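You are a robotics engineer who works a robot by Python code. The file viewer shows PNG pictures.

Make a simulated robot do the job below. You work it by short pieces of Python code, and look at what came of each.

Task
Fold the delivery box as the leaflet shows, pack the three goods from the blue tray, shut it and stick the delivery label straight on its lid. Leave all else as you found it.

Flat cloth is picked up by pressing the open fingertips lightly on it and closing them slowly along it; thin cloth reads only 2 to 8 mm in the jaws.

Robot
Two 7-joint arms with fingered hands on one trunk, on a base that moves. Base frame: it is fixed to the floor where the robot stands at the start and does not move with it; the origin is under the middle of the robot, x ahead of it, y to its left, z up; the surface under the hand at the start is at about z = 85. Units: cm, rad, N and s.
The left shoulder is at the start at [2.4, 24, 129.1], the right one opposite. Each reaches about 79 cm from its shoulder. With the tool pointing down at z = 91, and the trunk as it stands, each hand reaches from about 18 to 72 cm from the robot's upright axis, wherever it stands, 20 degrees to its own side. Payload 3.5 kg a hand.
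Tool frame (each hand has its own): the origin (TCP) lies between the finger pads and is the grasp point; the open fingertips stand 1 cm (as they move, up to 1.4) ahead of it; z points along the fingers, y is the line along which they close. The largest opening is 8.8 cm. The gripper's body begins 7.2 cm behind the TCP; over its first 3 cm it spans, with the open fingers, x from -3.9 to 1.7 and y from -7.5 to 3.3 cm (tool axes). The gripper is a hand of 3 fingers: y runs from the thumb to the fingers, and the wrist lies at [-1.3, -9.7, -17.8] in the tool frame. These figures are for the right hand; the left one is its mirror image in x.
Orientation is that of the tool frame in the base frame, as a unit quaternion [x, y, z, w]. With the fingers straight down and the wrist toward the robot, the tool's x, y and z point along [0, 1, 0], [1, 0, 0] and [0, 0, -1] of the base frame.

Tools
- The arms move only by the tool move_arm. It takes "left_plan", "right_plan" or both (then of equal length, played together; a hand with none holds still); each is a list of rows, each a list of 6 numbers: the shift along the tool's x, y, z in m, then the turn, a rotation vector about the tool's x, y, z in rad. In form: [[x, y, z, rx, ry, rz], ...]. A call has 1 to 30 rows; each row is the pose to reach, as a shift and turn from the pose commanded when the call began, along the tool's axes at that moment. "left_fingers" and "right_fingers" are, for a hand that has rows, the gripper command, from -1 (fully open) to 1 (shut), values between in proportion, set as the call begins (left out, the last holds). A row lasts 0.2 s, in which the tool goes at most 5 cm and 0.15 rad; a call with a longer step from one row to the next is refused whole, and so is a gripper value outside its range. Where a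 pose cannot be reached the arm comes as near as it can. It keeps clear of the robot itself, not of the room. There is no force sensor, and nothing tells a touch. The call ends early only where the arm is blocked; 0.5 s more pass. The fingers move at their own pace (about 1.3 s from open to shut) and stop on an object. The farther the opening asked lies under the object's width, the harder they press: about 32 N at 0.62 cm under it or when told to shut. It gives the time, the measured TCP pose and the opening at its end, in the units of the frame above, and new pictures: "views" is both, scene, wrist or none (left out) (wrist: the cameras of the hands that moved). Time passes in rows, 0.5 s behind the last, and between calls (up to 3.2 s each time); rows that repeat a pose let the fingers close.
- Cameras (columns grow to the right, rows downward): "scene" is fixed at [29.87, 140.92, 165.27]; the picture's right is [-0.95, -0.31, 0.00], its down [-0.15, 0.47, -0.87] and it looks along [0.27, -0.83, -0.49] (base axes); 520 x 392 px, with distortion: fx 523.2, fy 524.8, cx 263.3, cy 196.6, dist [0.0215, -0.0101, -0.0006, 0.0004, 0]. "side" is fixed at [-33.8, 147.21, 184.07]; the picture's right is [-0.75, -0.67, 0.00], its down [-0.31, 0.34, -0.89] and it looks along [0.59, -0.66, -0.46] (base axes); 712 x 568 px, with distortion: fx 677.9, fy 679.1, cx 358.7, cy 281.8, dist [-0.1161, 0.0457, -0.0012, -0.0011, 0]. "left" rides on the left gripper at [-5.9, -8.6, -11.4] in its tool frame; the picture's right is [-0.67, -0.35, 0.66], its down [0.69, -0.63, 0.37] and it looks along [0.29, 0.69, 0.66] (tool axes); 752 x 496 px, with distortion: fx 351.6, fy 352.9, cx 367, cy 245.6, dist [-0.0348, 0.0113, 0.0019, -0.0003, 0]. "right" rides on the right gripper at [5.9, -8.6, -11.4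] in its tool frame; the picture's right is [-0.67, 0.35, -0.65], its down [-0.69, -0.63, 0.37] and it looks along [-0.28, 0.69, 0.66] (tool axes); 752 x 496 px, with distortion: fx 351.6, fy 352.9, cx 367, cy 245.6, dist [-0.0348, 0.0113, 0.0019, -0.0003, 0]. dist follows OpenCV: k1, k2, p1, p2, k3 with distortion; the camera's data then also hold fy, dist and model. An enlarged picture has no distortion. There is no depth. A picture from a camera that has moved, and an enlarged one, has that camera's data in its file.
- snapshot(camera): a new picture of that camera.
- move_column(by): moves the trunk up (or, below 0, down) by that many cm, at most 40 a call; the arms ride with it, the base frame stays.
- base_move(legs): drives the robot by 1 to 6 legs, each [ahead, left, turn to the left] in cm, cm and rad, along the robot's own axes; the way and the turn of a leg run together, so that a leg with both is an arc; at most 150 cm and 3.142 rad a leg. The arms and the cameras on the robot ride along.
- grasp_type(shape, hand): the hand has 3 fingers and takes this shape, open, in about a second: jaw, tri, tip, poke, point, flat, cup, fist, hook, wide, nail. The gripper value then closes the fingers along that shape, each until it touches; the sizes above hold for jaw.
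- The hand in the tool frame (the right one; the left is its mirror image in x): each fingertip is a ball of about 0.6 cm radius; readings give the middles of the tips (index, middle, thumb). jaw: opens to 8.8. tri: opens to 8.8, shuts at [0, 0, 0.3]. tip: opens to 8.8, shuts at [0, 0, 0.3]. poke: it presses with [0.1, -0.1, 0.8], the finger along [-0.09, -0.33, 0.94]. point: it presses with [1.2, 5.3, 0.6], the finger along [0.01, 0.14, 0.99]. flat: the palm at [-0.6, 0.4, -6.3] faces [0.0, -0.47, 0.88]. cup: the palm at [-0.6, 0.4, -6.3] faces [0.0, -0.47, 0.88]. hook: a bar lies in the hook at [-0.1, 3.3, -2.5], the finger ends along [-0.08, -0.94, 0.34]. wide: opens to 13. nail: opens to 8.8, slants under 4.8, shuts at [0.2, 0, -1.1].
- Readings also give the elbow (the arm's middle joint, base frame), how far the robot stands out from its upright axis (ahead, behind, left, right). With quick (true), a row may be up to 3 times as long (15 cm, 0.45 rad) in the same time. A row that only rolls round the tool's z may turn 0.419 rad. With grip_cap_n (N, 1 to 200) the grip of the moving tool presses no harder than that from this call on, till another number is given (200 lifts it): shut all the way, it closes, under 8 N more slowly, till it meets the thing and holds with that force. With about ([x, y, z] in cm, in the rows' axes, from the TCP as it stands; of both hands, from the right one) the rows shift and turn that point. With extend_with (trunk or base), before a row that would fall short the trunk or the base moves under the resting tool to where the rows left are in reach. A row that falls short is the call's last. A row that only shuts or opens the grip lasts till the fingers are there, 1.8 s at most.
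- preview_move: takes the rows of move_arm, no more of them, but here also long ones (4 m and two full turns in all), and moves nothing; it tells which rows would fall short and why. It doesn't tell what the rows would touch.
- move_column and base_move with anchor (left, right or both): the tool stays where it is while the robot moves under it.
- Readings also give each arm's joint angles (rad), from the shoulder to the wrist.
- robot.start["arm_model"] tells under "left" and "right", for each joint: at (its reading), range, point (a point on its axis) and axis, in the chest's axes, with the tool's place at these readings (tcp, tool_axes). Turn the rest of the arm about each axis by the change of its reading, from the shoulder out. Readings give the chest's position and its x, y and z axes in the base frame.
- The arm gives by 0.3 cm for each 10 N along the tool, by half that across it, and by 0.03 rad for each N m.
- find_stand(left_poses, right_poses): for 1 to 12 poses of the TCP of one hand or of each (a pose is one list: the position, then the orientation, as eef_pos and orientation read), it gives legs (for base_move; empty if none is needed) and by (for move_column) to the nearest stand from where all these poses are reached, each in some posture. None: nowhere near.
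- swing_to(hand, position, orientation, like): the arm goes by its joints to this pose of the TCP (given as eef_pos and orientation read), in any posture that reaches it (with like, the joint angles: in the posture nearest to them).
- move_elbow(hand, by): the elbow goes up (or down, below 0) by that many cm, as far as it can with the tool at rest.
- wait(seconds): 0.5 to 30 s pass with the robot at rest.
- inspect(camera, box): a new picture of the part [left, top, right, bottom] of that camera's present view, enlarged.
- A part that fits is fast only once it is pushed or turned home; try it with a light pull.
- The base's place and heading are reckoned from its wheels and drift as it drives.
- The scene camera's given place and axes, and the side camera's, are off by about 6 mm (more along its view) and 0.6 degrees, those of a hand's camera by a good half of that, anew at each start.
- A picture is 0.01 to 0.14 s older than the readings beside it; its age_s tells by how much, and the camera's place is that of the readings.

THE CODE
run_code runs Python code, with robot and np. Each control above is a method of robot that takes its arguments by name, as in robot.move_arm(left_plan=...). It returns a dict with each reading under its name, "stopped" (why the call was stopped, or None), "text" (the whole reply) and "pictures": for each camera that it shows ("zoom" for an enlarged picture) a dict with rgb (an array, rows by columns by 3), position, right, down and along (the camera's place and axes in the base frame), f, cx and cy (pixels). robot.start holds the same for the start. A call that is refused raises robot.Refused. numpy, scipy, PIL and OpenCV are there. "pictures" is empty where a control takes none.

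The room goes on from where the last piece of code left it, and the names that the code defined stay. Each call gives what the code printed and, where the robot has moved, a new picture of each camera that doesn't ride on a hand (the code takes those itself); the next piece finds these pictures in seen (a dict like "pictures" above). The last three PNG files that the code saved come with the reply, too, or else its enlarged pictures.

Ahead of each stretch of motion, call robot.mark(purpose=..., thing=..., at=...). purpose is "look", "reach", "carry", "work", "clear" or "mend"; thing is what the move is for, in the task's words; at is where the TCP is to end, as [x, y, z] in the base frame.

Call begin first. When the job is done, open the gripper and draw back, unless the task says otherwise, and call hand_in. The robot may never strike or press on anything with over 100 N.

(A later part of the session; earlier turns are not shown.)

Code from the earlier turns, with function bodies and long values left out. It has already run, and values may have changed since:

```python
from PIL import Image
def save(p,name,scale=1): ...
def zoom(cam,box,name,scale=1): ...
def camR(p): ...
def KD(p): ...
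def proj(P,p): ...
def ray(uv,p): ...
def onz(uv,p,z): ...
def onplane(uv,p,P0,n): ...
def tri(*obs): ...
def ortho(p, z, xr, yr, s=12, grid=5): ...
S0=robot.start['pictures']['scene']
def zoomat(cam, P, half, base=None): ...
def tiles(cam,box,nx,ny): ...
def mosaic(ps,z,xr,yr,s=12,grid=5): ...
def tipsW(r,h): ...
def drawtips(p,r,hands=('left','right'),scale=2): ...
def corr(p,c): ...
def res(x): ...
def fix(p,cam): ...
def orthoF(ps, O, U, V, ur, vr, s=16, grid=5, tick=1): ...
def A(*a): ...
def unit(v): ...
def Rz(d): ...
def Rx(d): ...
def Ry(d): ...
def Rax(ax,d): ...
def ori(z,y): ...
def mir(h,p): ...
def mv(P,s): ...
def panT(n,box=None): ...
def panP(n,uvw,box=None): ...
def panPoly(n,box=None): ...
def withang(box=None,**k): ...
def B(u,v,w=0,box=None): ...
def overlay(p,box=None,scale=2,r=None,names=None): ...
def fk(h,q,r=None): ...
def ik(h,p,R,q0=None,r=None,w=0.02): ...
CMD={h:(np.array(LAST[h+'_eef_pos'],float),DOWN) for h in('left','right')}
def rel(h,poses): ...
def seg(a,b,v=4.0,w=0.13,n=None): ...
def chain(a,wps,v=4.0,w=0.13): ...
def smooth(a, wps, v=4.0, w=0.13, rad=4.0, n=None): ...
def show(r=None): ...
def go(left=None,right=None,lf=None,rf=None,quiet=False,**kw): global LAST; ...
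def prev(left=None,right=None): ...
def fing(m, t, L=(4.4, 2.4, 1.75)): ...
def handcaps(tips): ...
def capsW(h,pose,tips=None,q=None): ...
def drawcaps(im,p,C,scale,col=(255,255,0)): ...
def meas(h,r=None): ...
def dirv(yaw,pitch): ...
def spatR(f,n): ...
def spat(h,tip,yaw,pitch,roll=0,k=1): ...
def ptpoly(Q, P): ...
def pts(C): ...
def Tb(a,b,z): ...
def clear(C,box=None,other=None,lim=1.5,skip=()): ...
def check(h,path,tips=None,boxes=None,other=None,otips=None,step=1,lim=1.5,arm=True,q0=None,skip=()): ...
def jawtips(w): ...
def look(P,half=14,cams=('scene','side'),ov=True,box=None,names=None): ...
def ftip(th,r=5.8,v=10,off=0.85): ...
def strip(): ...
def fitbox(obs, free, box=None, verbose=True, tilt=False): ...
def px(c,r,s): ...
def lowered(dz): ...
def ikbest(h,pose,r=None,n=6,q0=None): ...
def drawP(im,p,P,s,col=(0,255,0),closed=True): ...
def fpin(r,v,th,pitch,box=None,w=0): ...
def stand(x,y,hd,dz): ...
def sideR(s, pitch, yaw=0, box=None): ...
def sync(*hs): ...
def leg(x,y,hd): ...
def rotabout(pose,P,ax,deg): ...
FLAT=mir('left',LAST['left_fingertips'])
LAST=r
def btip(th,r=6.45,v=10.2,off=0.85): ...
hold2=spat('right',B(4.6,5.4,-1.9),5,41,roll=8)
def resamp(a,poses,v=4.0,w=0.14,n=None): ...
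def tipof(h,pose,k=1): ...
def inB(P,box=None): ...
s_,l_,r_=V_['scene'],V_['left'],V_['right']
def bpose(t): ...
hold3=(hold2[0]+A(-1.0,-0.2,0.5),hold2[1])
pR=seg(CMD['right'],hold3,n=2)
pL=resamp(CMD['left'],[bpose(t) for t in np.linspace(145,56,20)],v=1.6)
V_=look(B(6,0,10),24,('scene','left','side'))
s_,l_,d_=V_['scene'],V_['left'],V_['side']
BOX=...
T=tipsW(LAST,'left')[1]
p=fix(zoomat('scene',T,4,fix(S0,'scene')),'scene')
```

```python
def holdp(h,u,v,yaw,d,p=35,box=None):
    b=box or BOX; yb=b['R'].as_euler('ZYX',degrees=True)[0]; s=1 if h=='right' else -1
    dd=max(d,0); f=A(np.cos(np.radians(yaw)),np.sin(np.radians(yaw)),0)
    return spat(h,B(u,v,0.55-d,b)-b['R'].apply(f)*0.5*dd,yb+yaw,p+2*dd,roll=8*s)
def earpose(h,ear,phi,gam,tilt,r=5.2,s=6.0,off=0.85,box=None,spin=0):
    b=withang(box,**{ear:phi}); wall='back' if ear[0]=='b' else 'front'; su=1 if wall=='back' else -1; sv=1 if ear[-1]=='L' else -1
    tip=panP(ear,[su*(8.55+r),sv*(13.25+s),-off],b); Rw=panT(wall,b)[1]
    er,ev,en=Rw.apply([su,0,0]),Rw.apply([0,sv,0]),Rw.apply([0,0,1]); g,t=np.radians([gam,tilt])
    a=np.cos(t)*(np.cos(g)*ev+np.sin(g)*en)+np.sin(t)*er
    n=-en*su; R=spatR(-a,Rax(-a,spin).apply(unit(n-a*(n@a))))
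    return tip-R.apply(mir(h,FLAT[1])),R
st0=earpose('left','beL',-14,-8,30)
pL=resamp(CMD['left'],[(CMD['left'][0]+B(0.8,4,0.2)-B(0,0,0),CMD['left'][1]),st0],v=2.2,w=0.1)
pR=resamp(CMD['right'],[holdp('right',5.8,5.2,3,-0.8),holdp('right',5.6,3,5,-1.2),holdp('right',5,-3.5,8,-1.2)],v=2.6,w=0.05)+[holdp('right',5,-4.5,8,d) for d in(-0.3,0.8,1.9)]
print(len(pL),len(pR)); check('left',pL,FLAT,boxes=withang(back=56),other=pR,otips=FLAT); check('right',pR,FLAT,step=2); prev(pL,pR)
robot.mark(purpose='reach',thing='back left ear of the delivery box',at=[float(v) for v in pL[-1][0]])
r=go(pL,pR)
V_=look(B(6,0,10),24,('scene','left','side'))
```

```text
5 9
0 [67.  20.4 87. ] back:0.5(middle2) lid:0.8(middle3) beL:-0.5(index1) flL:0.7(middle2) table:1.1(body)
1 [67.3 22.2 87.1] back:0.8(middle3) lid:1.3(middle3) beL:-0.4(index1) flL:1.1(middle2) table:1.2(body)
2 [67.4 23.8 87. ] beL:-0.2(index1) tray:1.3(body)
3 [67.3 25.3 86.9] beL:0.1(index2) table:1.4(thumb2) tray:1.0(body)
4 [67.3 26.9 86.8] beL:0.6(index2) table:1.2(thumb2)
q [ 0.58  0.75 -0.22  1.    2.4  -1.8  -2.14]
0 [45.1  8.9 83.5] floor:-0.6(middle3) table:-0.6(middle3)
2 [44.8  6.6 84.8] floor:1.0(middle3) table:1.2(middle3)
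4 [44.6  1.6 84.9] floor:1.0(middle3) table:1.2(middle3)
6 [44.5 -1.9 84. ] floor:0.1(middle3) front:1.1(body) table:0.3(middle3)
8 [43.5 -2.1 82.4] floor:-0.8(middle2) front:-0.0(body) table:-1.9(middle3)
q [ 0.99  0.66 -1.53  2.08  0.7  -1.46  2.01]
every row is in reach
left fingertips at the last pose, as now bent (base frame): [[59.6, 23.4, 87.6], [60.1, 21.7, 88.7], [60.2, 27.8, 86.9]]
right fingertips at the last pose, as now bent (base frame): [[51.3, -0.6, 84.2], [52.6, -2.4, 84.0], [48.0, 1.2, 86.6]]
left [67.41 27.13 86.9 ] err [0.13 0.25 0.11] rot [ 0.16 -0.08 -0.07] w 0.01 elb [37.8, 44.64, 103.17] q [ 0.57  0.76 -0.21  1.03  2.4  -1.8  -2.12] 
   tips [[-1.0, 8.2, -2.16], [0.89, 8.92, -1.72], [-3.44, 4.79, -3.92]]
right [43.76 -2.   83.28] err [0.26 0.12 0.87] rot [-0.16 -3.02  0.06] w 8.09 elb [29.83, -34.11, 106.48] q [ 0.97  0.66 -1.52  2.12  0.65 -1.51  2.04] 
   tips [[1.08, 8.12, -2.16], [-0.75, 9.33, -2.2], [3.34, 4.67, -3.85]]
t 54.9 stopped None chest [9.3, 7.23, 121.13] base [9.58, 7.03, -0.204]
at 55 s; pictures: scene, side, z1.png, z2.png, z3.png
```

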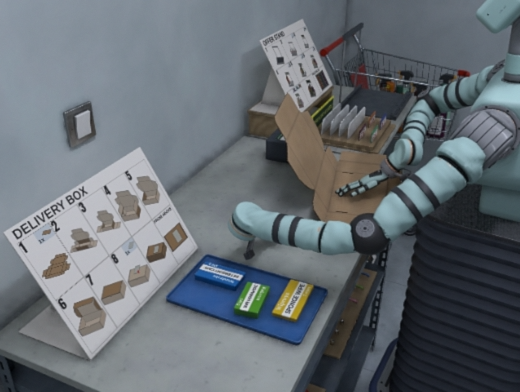

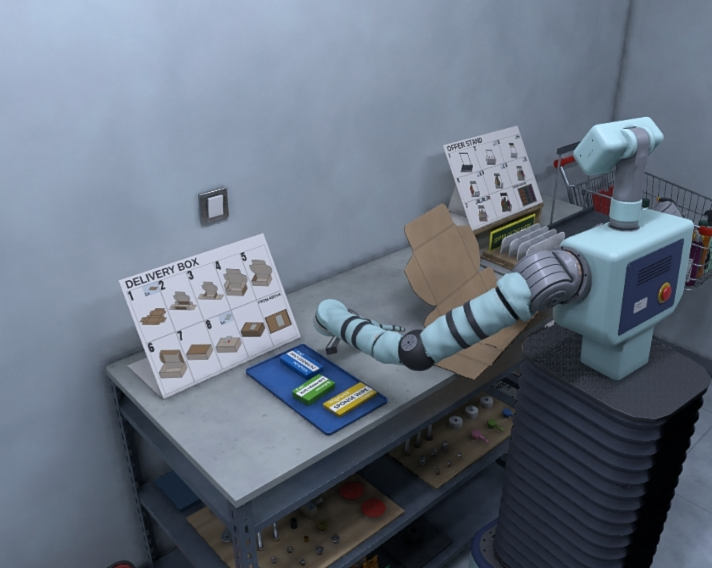

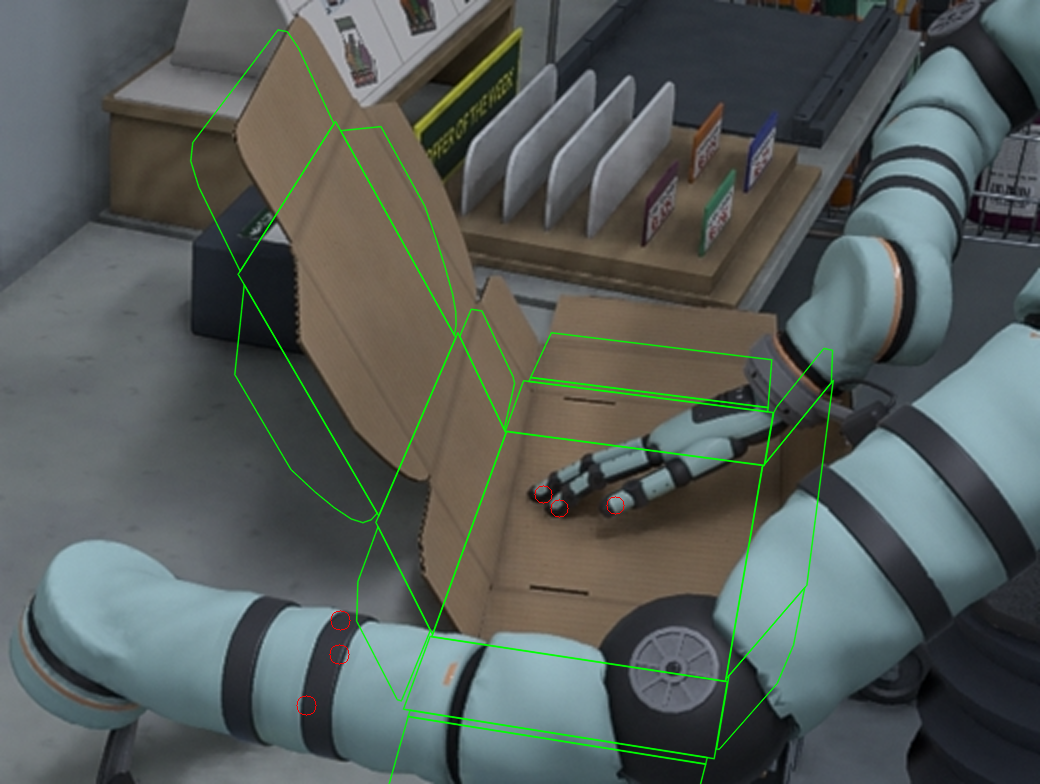

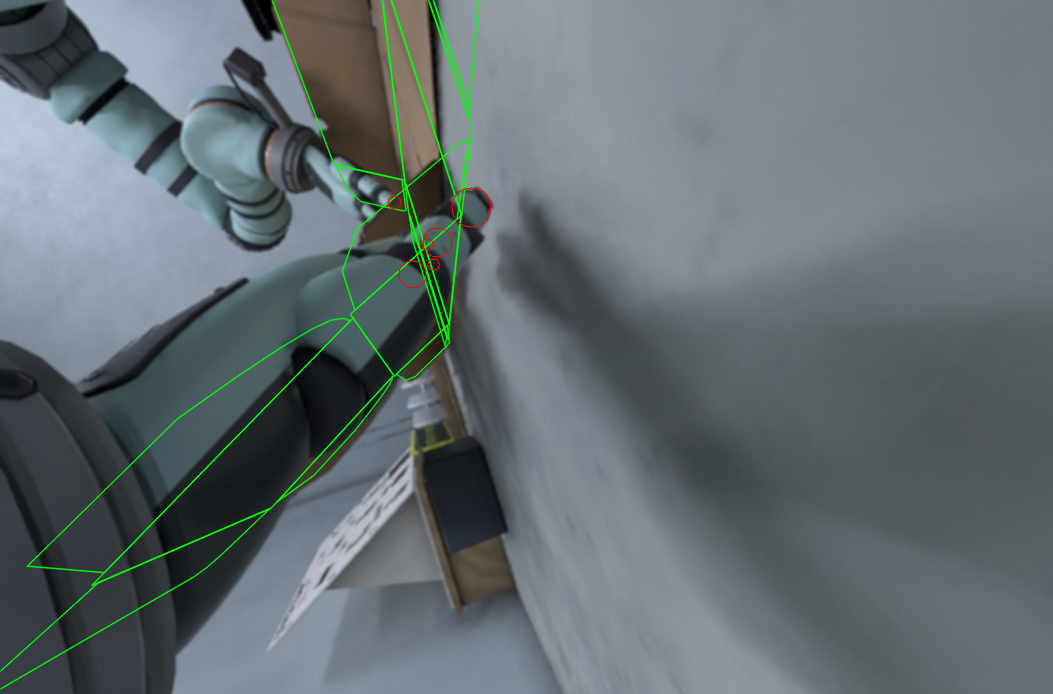

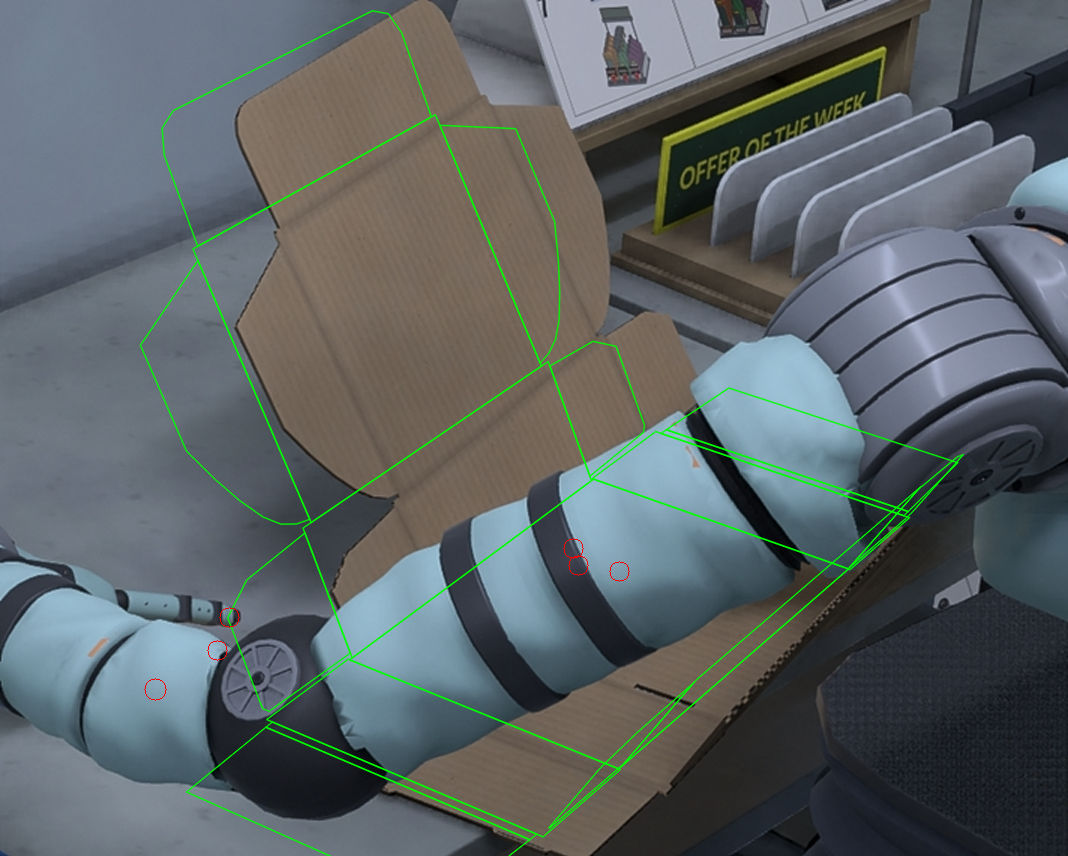

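```python
s_,l_,d_=V_['scene'],V_['left'],V_['side']
BOX=fitbox([('floor',(4.54,12.9,.08),px(559,590,2),s_),('floor',(4.54,-12.9,.08),px(590,401,2),s_),('inR',(7.93,-29.8,.08),px(560,296,2),s_),('inR',(-7.93,-29.8,.08),px(775,315,2),s_),('floor',(-4.54,12.9,.08),px(665,696,1.5),d_),
('flL',(30,19.4),px(299,340,2),s_),('flL',(30,19.4),px(238,327,1.5),d_),('flR',(30,-19.4),px(560,107,1.5),d_),('flR',(30,-19.4),px(396,103,2),s_),('lid',(33.2,12.45),px(276,233,1.5),d_),('lid',(33.2,-12.45),px(487,96,1.5),d_),
('lid',(16.5,12.45),px(396,497,1.5),d_),('lid',(16.5,-12.45),px(597,333,1.5),d_),('beL',(14.6,21.3),px(332,592,1.5),d_),('beL',(14.6,21.3),px(424,572,2),s_),('beR',(14.6,-21.3),px(669,317,1.5),d_),('tuck',(40.6,10),px(251,97,1.5),d_),
('feL',(-14.6,21.3),px(727,722,1.5),d_),('outL',(-8.65,21.45),px(668,795,1.5),d_)],['x','y','yaw','back','lid','beL','beR','tuck','front'])
V_=look(B(0,0,6),32,('scene','right'))
```

```text
p [46.78 -4.81 85.05] ypr [6.36 0.   0.  ] {'front': np.float64(62.1), 'back': np.float64(57.4), 'beL': np.float64(-1.1), 'lid': np.float64(0.9), 'beR': np.float64(-0.9), 'tuck': np.float64(2.9)} 
res [ 0.02 -0.04  0.01 -0.05  0.07 -0.01  0.06  0.06  0.01 -0.05  0.04  0.08 -0.11 -0.02 -0.05 -0.05 -0.07 -0.03  0.09 -0.11 -0.01 -0.11  0.19 -0.04 -0.07  0.28
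  0.04 -0.03  0.05  0.21 -0.05 -0.15 -0.01 -0.04 -0.04  0.04 -0.1  -0.1 ]
at 55 s; pictures: z1.png, z2.png
```

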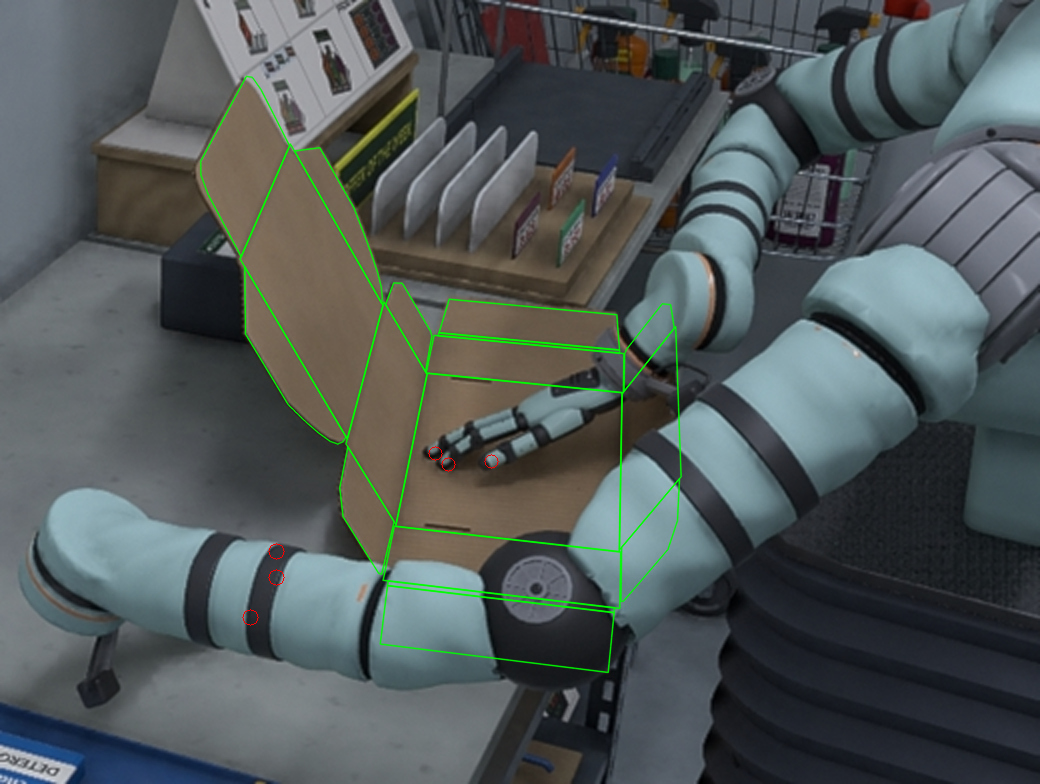

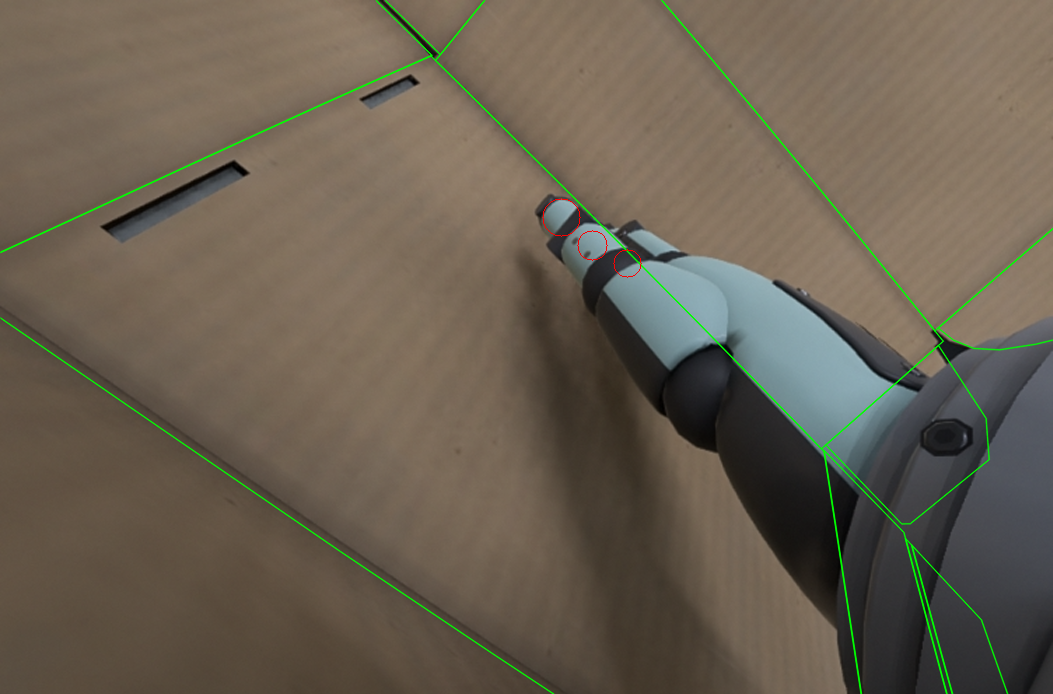

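```python
BOX=withang(beL=0,beR=0,lid=0,tuck=0,back=58.5)
def earsweep(h,ear,phis,box=None,g0=-8,g1=28,t0=30,t1=18,**k):
    return [earpose(h,ear,p,np.interp(p,[0,100,175],[g0,(g0+g1)/2,g1]),np.interp(p,[0,90,175],[t0,(t0+t1)/2,t1]),box=box,**k) for p in phis]
ph=np.r_[np.linspace(-12,178,20)]
S=earsweep('left','beL',ph)
check('left',S,FLAT,boxes=[withang(beL=min(172,max(0,p))) for p in ph],other=[meas('right')],otips=LAST['right_fingertips'],lim=1.0,step=2)
for p in(110,130,150,170): print(p,clear(capsW('right',meas('right')),withang(beL=p,feL=p),lim=1.5))
pL=resamp(CMD['left'],S,v=2.4,w=0.12); print(len(pL)); prev(pL)
```

```text
0 [64.3 21.1 86.1] table:1.0(thumb2)
2 [62.4 21.4 87.3] beL:0.1(middle3)
4 [60.4 21.2 88.6] beL:0.2(middle3)
6 [58.7 20.3 89.7] beL:0.2(middle3)
8 [57.4 19.  90.7] beL:0.2(middle3)
10 [56.6 17.2 91.3] beL:0.2(middle3)
12 [56.4 15.5 91.5] beL:0.1(middle3)
14 [56.7 13.9 91.5] beL:0.2(middle3)
16 [57.5 12.8 91.1] beL:0.2(middle3)
18 [58.6 12.2 90.5] beL:0.2(middle3)
19 [59.2 12.1 90.1] back:0.2(index3) beL:-0.5(middle3)
q [ 0.19  0.41 -0.27  2.06  0.98 -1.24 -1.19]
110 floor:-0.1(middle3) front:1.1(body) back:1.4(middle3) table:0.1(middle3)
130 floor:-0.1(middle3) front:1.1(body) back:1.4(middle3) table:0.1(middle3)
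150 floor:-0.1(middle3) front:1.1(body) back:1.4(middle3) feL:1.4(body) table:0.1(middle3)
170 floor:-0.1(middle3) front:1.1(body) back:1.4(middle3) feL:1.4(body) table:0.1(middle3)
11
every row is in reach
left fingertips at the last pose, as now bent (base frame): [[54.9, 4.8, 89.0], [56.2, 3.6, 90.1], [53.0, 8.9, 88.7]]
at 55 s; pictures: scene, side
```

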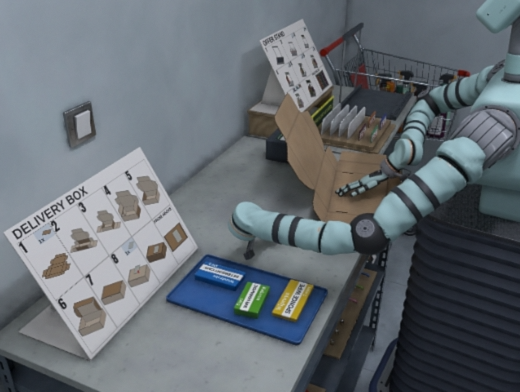

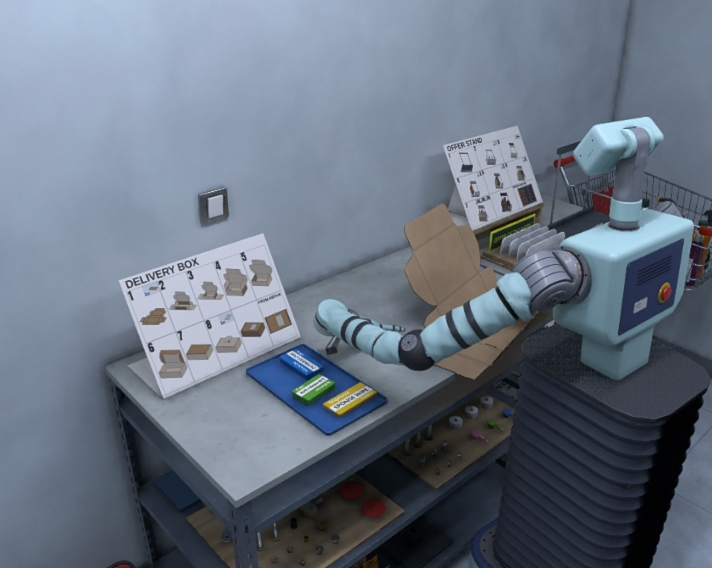

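```python
robot.mark(purpose='work',thing='back left ear of the delivery box: fold it in',at=[float(v) for v in pL[-1][0]])
r=go(pL)
BOX=withang(beL=165)
V_=look(B(6,6,6),14,('scene','right','left'))
```

```text
left [59.25 11.89 89.87] err [ 0.02 -0.18 -0.22] rot [-0.06 -0.13 -0.07] w 0.01 elb [27.71, 40.91, 94.15] q [ 0.21  0.49 -0.33  2.06  0.96 -1.17 -1.13] 
   tips [[-1.0, 8.2, -2.16], [1.01, 8.93, -1.86], [-3.44, 4.79, -3.92]]
right [43.89 -1.99 83.49] err [0.39 0.13 1.08] rot [-0.27 -3.86  0.34] w 0.0 elb [29.95, -34.24, 106.32] q [ 0.98  0.66 -1.52  2.12  0.64 -1.51  2.03] 
   tips [[1.02, 8.15, -2.08], [-0.96, 9.09, -1.92], [3.34, 4.67, -3.85]]
t 57.8 stopped None chest [9.17, 7.25, 120.94] base [9.58, 7.03, -0.204]
at 58 s; pictures: scene, side, z1.png, z2.png, z3.png
```

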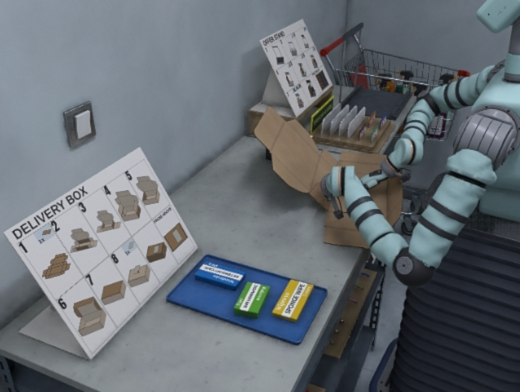

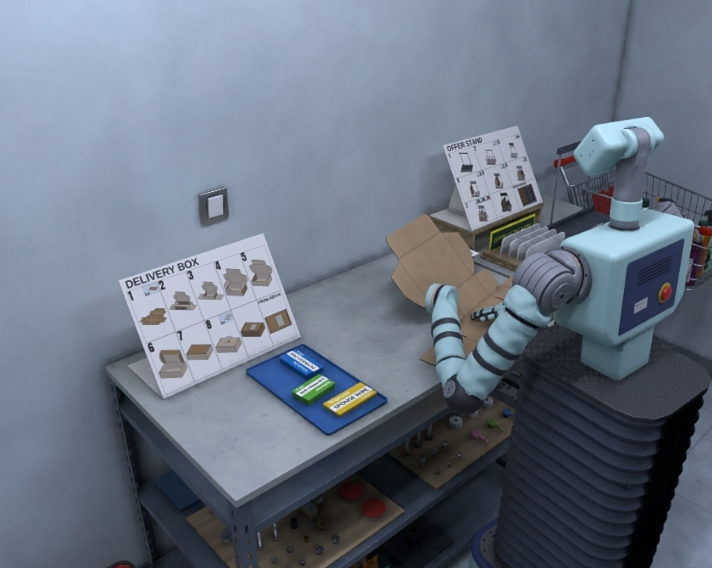

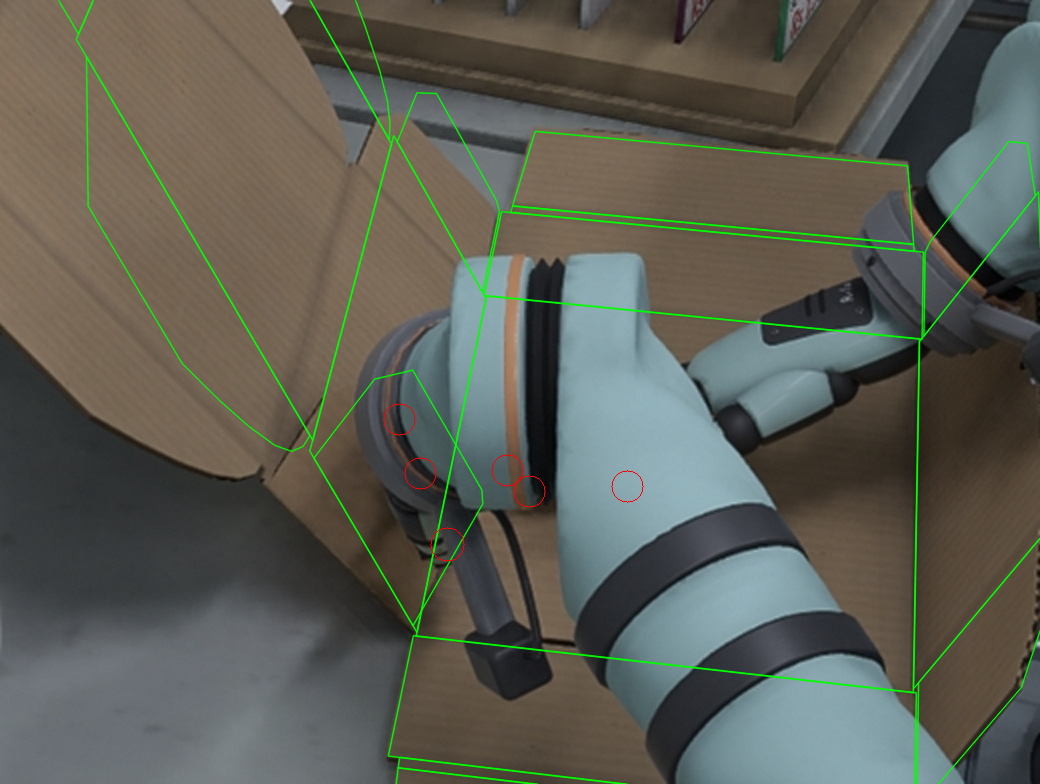

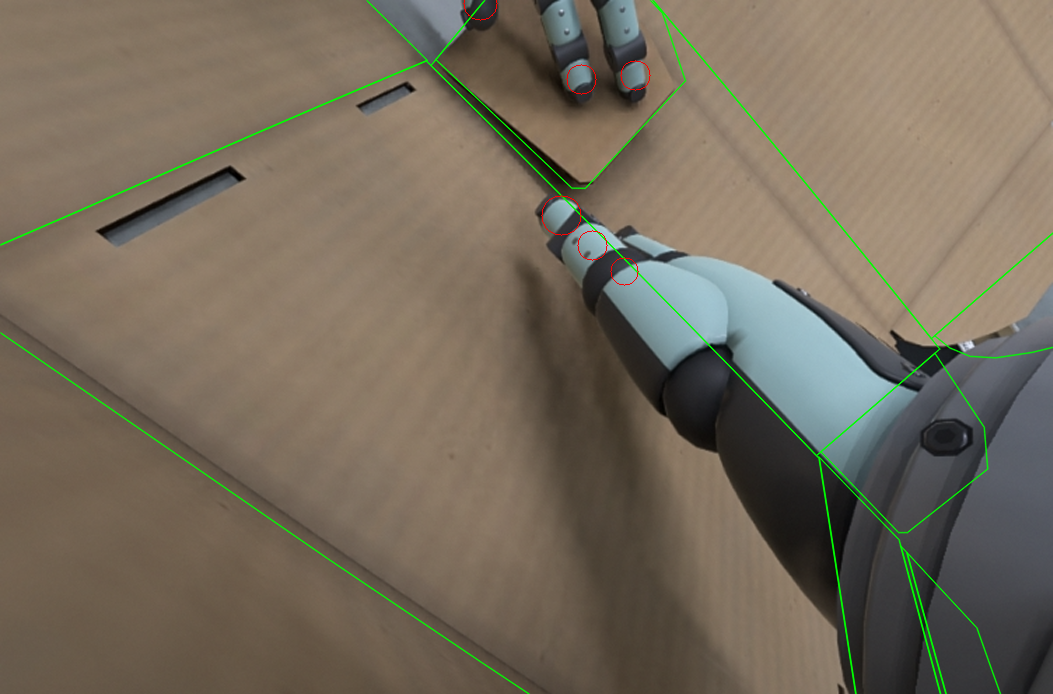

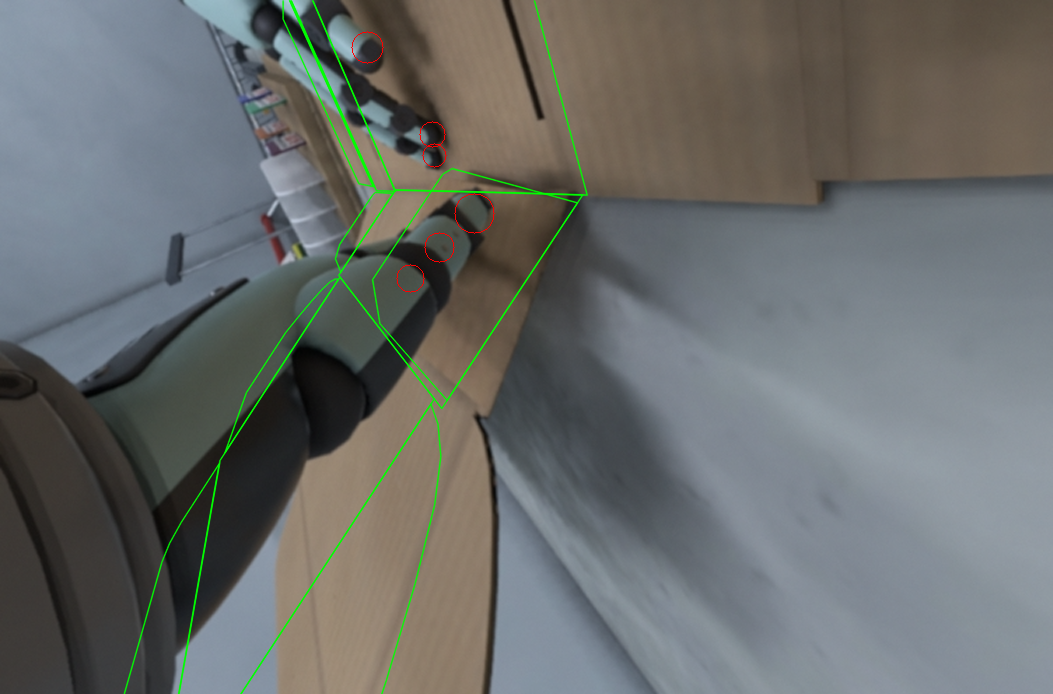

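```python
s_,r_,l_=V_['scene'],V_['right'],V_['left']
b=fitbox([('floor',(4.54,12.9,.08),px(386,98,1.4),r_),('floor',(-4.54,12.9,.08),px(171,206,1.4),r_),('inR',(7.93,-29.8,.08),px(533,128,2),s_),('inR',(-7.93,-29.8,.08),px(909,160,2),s_),('outL',(8.65,21.45),px(821,203,1.4),l_),
('lid',(16.5,12.45),px(262,468,2),s_),('lid',(16.5,-12.45),px(351,163,2),s_),('lid',(16.5,12.45),px(477,415,1.4),l_),('beL',(8.85,20.9),px(579,182,1.4),r_),('flL',(23.7,19.4),px(92,415,2),s_)],['x','y','yaw','back','lid','beL'])
BOX=dict(b,ang=dict(b['ang'],back=57,lid=0,beL=70))
phb=np.linspace(160,62,6); ret=earsweep('left','beL',phb)
f0=earpose('left','feL',-15,-4,14)
mid1=spat('left',B(1,22.5,8),-80,22,roll=80); mid2=spat('left',B(-11,23.5,6),-82,16,roll=100)
pL=resamp(CMD['left'],ret[:-1]+smooth(ret[-2],[ret[-1],mid1,mid2,(f0[0]+B(-0.3,3,0)-B(0,0,0),f0[1]),f0],v=1,w=0.04,rad=2),v=3.2,w=0.13); print(len(pL))
check('left',pL,FLAT,other=[meas('right')],otips=LAST['right_fingertips'],lim=1.5,skip=['beL']); prev(pL)
ph=np.linspace(-12,176,20); S=earsweep('left','feL',ph,g0=-4,g1=26,t0=14,t1=12)
q=check('left',S,FLAT,boxes=[withang(feL=min(170,max(0,p))) for p in ph],other=[meas('right')],otips=LAST['right_fingertips'],lim=1.0,step=2)
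```

```text
p [46.76 -4.98 85.05] ypr [6.46 0.   0.  ] {'front': np.float64(62.1), 'back': np.float64(44.1), 'beL': np.float64(165.8), 'lid': np.float64(-0.2), 'beR': 0, 'tuck': 0} 
res [ 0.16 -0.01  0.12 -0.02  0.09 -0.01 -0.07  0.08  0.27  0.03  0.22 -0.12 -0.01  0.15  0.15 -0.05  0.1   0.04  0.03  0.03]
14
0 [57.6 12.7 91. ] 
1 [56.7 14.5 91.4] 
2 [56.8 17.2 91.1] 
3 [56.8 19.9 90.7] 
4 [54.6 21.6 91.6] 
5 [52.5 23.3 92.6] 
6 [49.9 24.5 93.3] 
7 [46.9 24.4 93.3] 
8 [43.9 24.2 93.2] 
9 [40.9 23.9 93.1] 
10 [38.4 23.4 92.8] feL:1.2(middle3)
11 [37.1 22.9 92.5] feL:1.1(middle3)
12 [35.9 22.1 92.2] IK0.5 
13 [36.1 19.2 92.1] IK2.0 feL:1.2(index3)
q [-0.66 -0.38  0.4   2.3   2.21 -2.   -2.98]
every row is in reach
left fingertips at the last pose, as now bent (base frame): [[32.1, 13.7, 87.0], [31.3, 12.2, 88.4], [32.6, 18.0, 85.9]]
0 [36.3 19.4 92.2] feL:0.9(index3)
2 [38.2 19.8 93.2] feL:-0.2(index3)
4 [40.4 19.4 94.2] feL:0.1(middle3)
6 [42.4 18.3 95.1] feL:0.2(middle3)
8 [44.1 16.5 95.8] feL:0.1(middle3)
10 [45.3 14.4 96.2] feL:0.1(middle3)
12 [45.9 11.9 96.2] feL:0.1(middle3)
14 [45.9  9.4 96. ] feL:0.2(middle3)
16 [45.3  7.1 95.4] feL:0.1(middle3) hand:3.2(middle3/body)
18 [44.2  5.4 94.5] feL:0.2(middle3) hand:2.5(middle2/body)
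19 [43.5  4.7 94. ] front:0.6(middle3) feL:-0.5(middle3) hand:2.3(middle2/body)
q [ 0.59  1.1  -1.25  2.27  0.35 -0.07 -1.53]
at 58 s; pictures: scene, side
```

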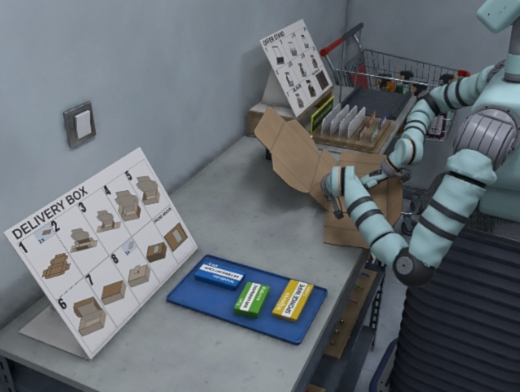

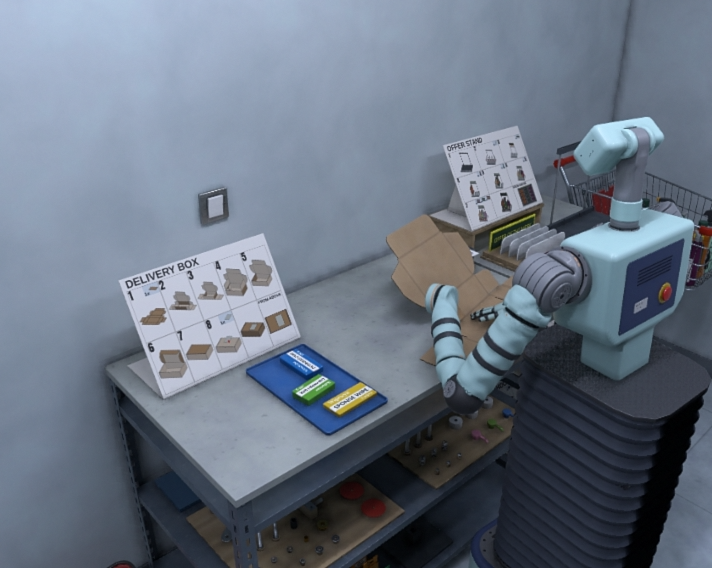

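```python
robot.mark(purpose='reach',thing='front left ear of the delivery box',at=[float(v) for v in pL[-1][0]])
r=go(pL)
V_=look(B(6,6,8),20,('scene','right','side'))
```

```text
left [36.07 19.36 92.23] err [0.02 0.13 0.13] rot [ 0.04 -0.27 -0.  ] w 0.01 elb [5.47, 53.42, 106.0] q [-0.68  0.86 -0.43  2.29 -0.41  0.44 -1.67] 
   tips [[-1.0, 8.2, -2.16], [0.9, 8.88, -1.7], [-3.44, 4.79, -3.92]]
right [43.94 -1.95 83.56] err [0.44 0.17 1.15] rot [-0.34 -4.11  0.49] w 0.0 elb [30.11, -34.33, 106.23] q [ 0.98  0.67 -1.52  2.13  0.64 -1.52  2.04] 
   tips [[1.01, 8.21, -2.05], [-0.87, 9.03, -1.68], [3.34, 4.67, -3.85]]
t 62.5 stopped None chest [9.02, 7.45, 120.95] base [9.58, 7.03, -0.204]
at 63 s; pictures: scene, side, z1.png, z2.png, z3.png
```

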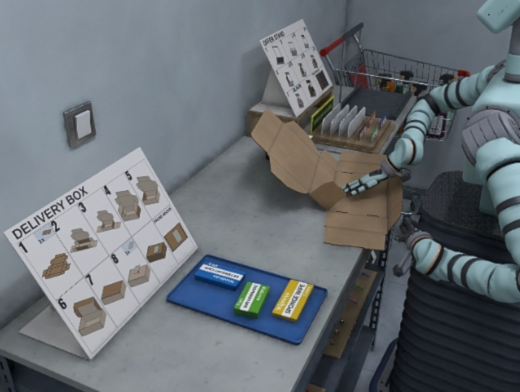

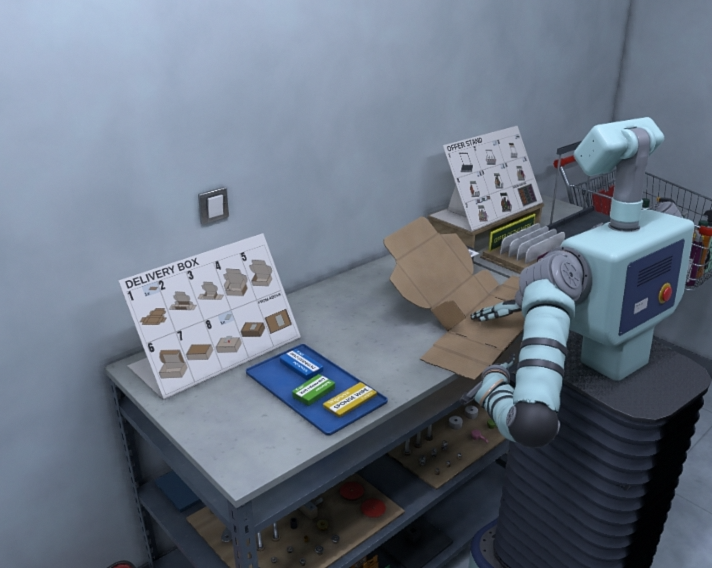

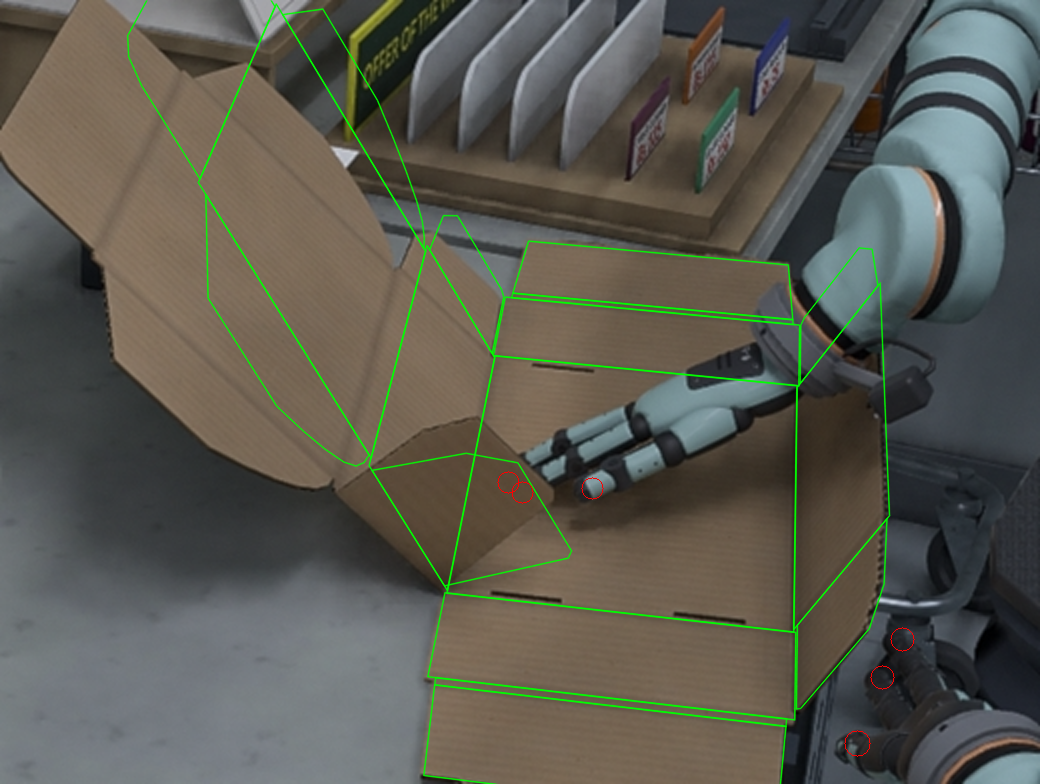

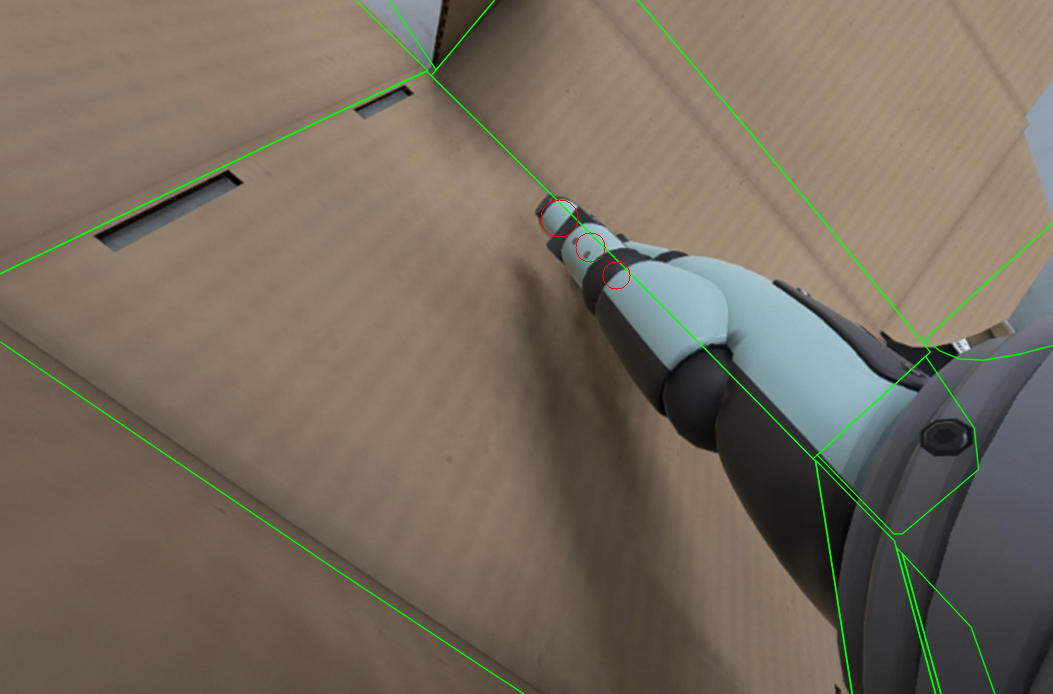

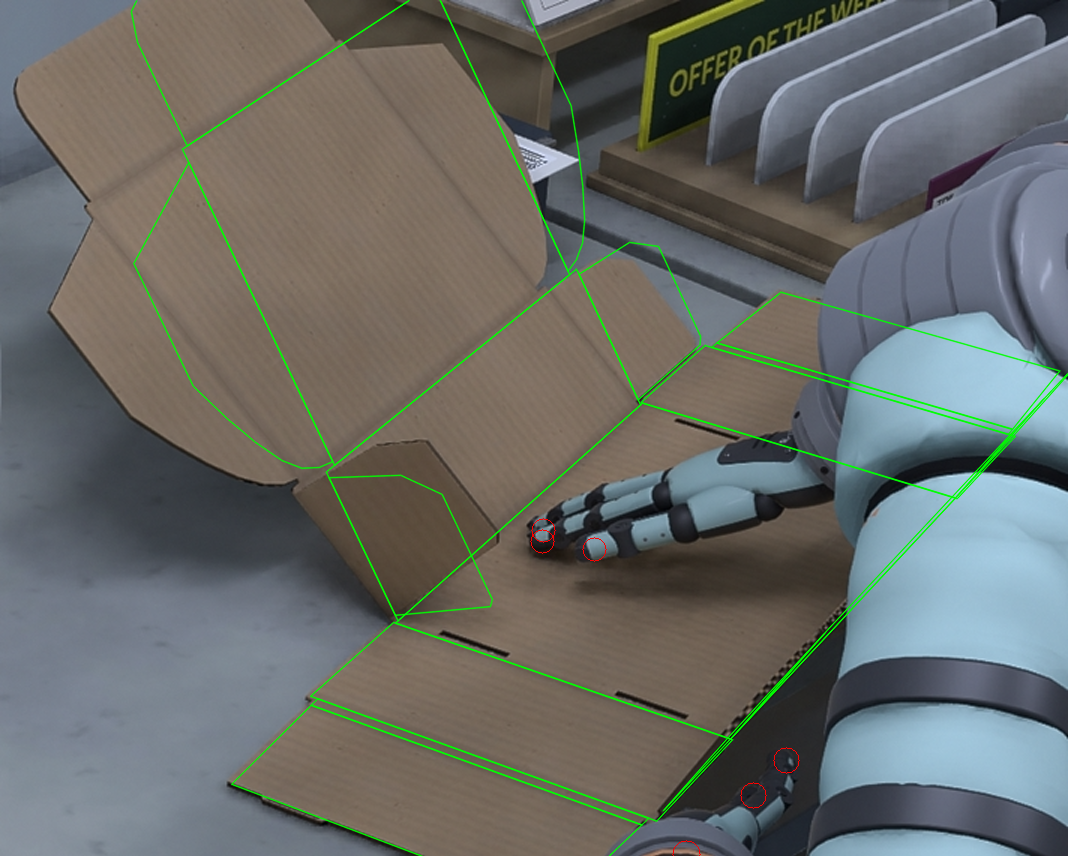

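```python
s_,r_,d_=V_['scene'],V_['right'],V_['side']
BOX=fitbox([('floor',(4.54,12.9,.08),px(526,597,2),s_),('floor',(-4.54,12.9,.08),px(709,617,2),s_),('floor',(4.54,-12.9,.08),px(563,368,2),s_),('inR',(7.93,-29.8,.08),px(529,241,2),s_),('floor',(4.54,12.9,.08),px(474,643,1.5),d_),('inL',(7.93,29.8),px(229,784,1.5),d_),
('lid',(16.5,12.45),px(333,480,2),s_),('lid',(16.5,-12.45),px(394,269,2),s_),('lid',(16.5,12.45),px(298,480,1.5),d_),('flL',(30,19.4),px(113,356,2),s_),('flL',(30,19.4),px(50,311,1.5),d_),('flR',(30,-19.4),px(443,44,1.5),d_),
('beL',(14.6,21.3),px(477,417,2),s_),('beL',(14.6,21.3),px(427,441,1.5),d_),('beL',(9.2,21.3),px(553,488,2),s_),('beL',(9.2,21.3),px(498,535,1.5),d_),('beL',(15.8,18.9),px(423,430,2),s_)],['x','y','yaw','back','lid','beL'])
Image.fromarray(overlay(s_,BOX,2,LAST)).save('z1.png')
```

```text
p [46.8  -4.79 85.05] ypr [6.29 0.   0.  ] {'front': np.float64(62.1), 'back': np.float64(41.8), 'beL': np.float64(90.6), 'lid': np.float64(0.4), 'beR': 0, 'tuck': 0} 
res [-0.03 -0.07  0.01 -0.02  0.01 -0.06 -0.04 -0.03 -0.03 -0.01 -0.11  0.02  0.1  -0.03  0.05  0.12  0.09  0.05  0.05  0.14 -0.01 -0.09 -0.01 -0.04 -0.04 -0.03
 -0.05 -0.03  0.01  0.09  0.   -0.06  0.03 -0.04]
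at 63 s; pictures: z1.png
```

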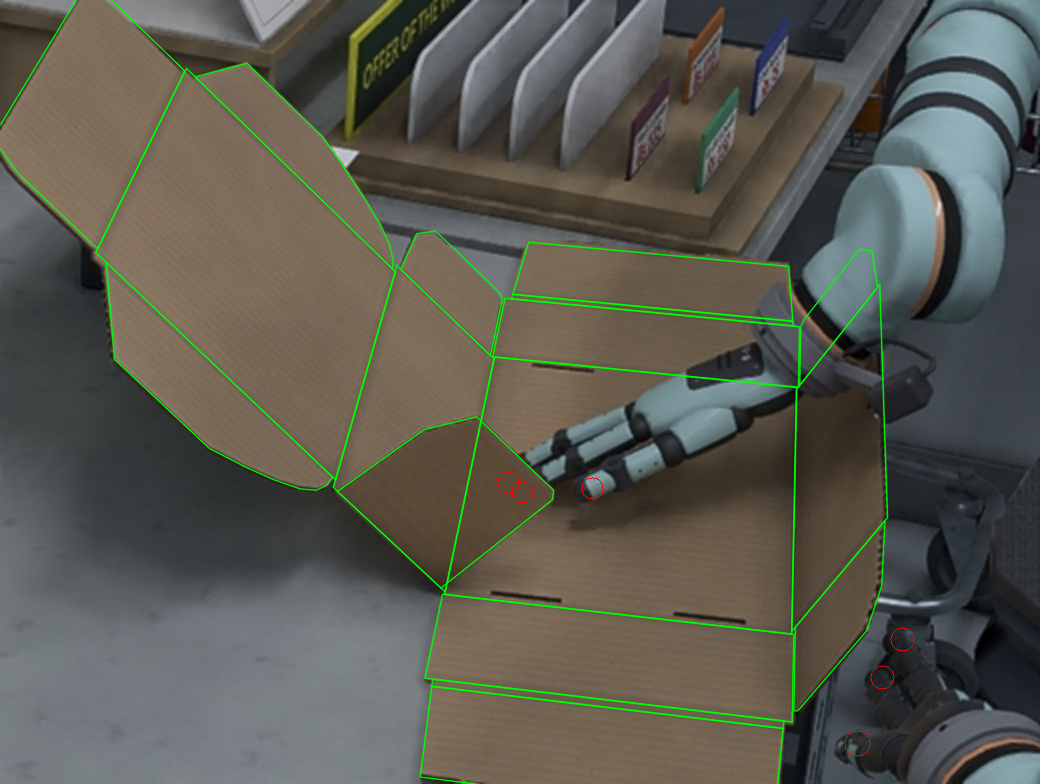

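```python
print(inB(tipsW(LAST,'right')))
def wallpose(th,alpha,t,box=None,r=6.2,v=8,off=0.8):
    b=withang(box,front=th); Rw=panT('front',b)[1]; er,ev,en=Rw.apply([-1,0,0]),Rw.apply([0,1,0]),Rw.apply([0,0,1]); al,tt=np.radians([alpha,t])
    a=np.cos(al)*(np.cos(tt)*ev+np.sin(tt)*er)-np.sin(al)*en; R=spatR(-a,en)
    return panP('front',[-8.55-r,v,-off],b)-R.apply(mir('left',FLAT[1])),R
D=A(2.0,10.0,0); BN=dict(BOX,p=BOX['p']+D)
w0=wallpose(50,20,14,BN)
dragR=seg(CMD['right'],(CMD['right'][0]+D,CMD['right'][1]),n=6)
T=tipsW(LAST,'right')[:2].mean(0)+D
def yawabout(pose,T,d): return rotabout(pose,T,[0,0,1],d)
turnR=[yawabout(dragR[-1],T,d) for d in np.linspace(0,72,11)[1:]]
pL=seg(CMD['left'],w0,n=6)
bx=[dict(BOX,p=BOX['p']+D*k/6) for k in range(1,7)]
check('left',pL,FLAT,boxes=bx,lim=1.5); 
# real right hand = commanded one bent up
dR=CMD['right'][1].inv()*meas('right')[1]; dp=CMD['right'][1].inv().apply(meas('right')[0]-CMD['right'][0])
def real(p): return p[0]+p[1].apply(dp),p[1]*dR
check('right',[real(p) for p in turnR],LAST['right_fingertips'],boxes=BN,lim=1.5,step=2)
ths=np.linspace(50,176,22); S=[wallpose(t,np.interp(t,[50,176],[20,24]),np.interp(t,[50,176],[14,0]),BN) for t in ths]
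check('left',S,FLAT,boxes=[withang(BN,front=min(168,max(62,t))) for t in ths],other=[real(turnR[-1])],otips=LAST['right_fingertips'],lim=1.2,step=3)
for t in(110,135,150,168): print(t,clear(capsW('right',real(turnR[-1])),withang(BN,front=t),lim=3))
prev(pL+[pL[-1]]*10+S,dragR+turnR)
```

```text
[[5.57 3.96 1.03]
 [6.42 2.12 0.52]
 [1.94 6.1  2.87]]
0 [36.1 19.3 92.2] feL:1.2(index3)
1 [36.2 19.4 92.3] feL:1.2(index3)
2 [36.3 19.5 92.5] feL:1.1(index3)
3 [36.3 19.6 92.6] front:1.0(index3) feL:1.1(index3)
4 [36.4 19.7 92.7] front:0.9(index3)
5 [36.5 19.8 92.8] front:0.8(index3)
q [-0.72  0.48 -0.38  2.1  -0.5   0.77 -2.07]
0 [46.1  7.  83.6] floor:-0.2(middle3) front:1.3(body) back:1.4(middle3) table:0.0(middle3)
2 [46.8  5.  83.6] floor:-0.2(middle3) front:1.3(body) back:1.2(middle3) table:0.0(middle3)
4 [48.1  3.2 83.6] floor:-0.2(middle3) back:1.0(middle3) table:0.0(middle3)
6 [49.7  1.8 83.6] floor:-0.2(middle3) back:1.0(middle3) table:0.0(middle3)
8 [51.6  0.9 83.6] floor:-0.2(middle3) back:0.9(middle3) table:0.0(middle3)
9 [52.6  0.6 83.6] floor:-0.2(middle3) back:0.9(middle3) table:0.0(middle3)
q [ 1.76  0.34 -2.36  1.38  0.44  0.48  1.04]
0 [36.5 19.8 92.8] front:0.8(index3)
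3 [39.  20.2 92.8] front:-0.1(index3) feL:1.1(thumb2)
6 [41.3 20.5 92. ] front:-0.1(index3) feL:1.1(thumb2)
9 [43.1 20.7 90.6] front:-0.1(index3) feL:1.2(thumb2)
12 [44.4 20.9 88.7] front:-0.1(index3)
15 [45.  21.  86.5] front:-0.1(index3)
18 [44.8 21.  84.4] front:-0.1(index3)
21 [44.  20.9 82.6] floor:0.2(index3) front:-0.7(index3) feL:1.2(thumb2) table:0.4(index3)
q [ 0.08  1.16 -0.64  2.1   1.67 -0.64 -0.76]
110 floor:-0.2(middle3) front:1.5(body) back:0.9(middle3) feR:1.8(body) table:0.0(middle3)
135 floor:-0.2(middle3) front:2.8(body) back:0.9(middle3) feR:3.0(body) table:0.0(middle3)
150 floor:-0.2(middle3) front:2.7(thumb1) back:0.9(middle3) table:0.0(middle3)
168 floor:-0.2(middle3) front:2.2(thumb2) back:0.9(middle3) table:0.0(middle3)
every row is in reach
left fingertips at the last pose, as now bent (base frame): [[43.6, 13.5, 86.5], [45.6, 12.9, 86.4], [40.7, 16.9, 87.3]]
right fingertips at the last pose, as now bent (base frame): [[53.7, 8.2, 84.4], [55.7, 8.5, 83.8], [50.8, 5.3, 86.6]]
at 63 s; pictures: scene, side
```

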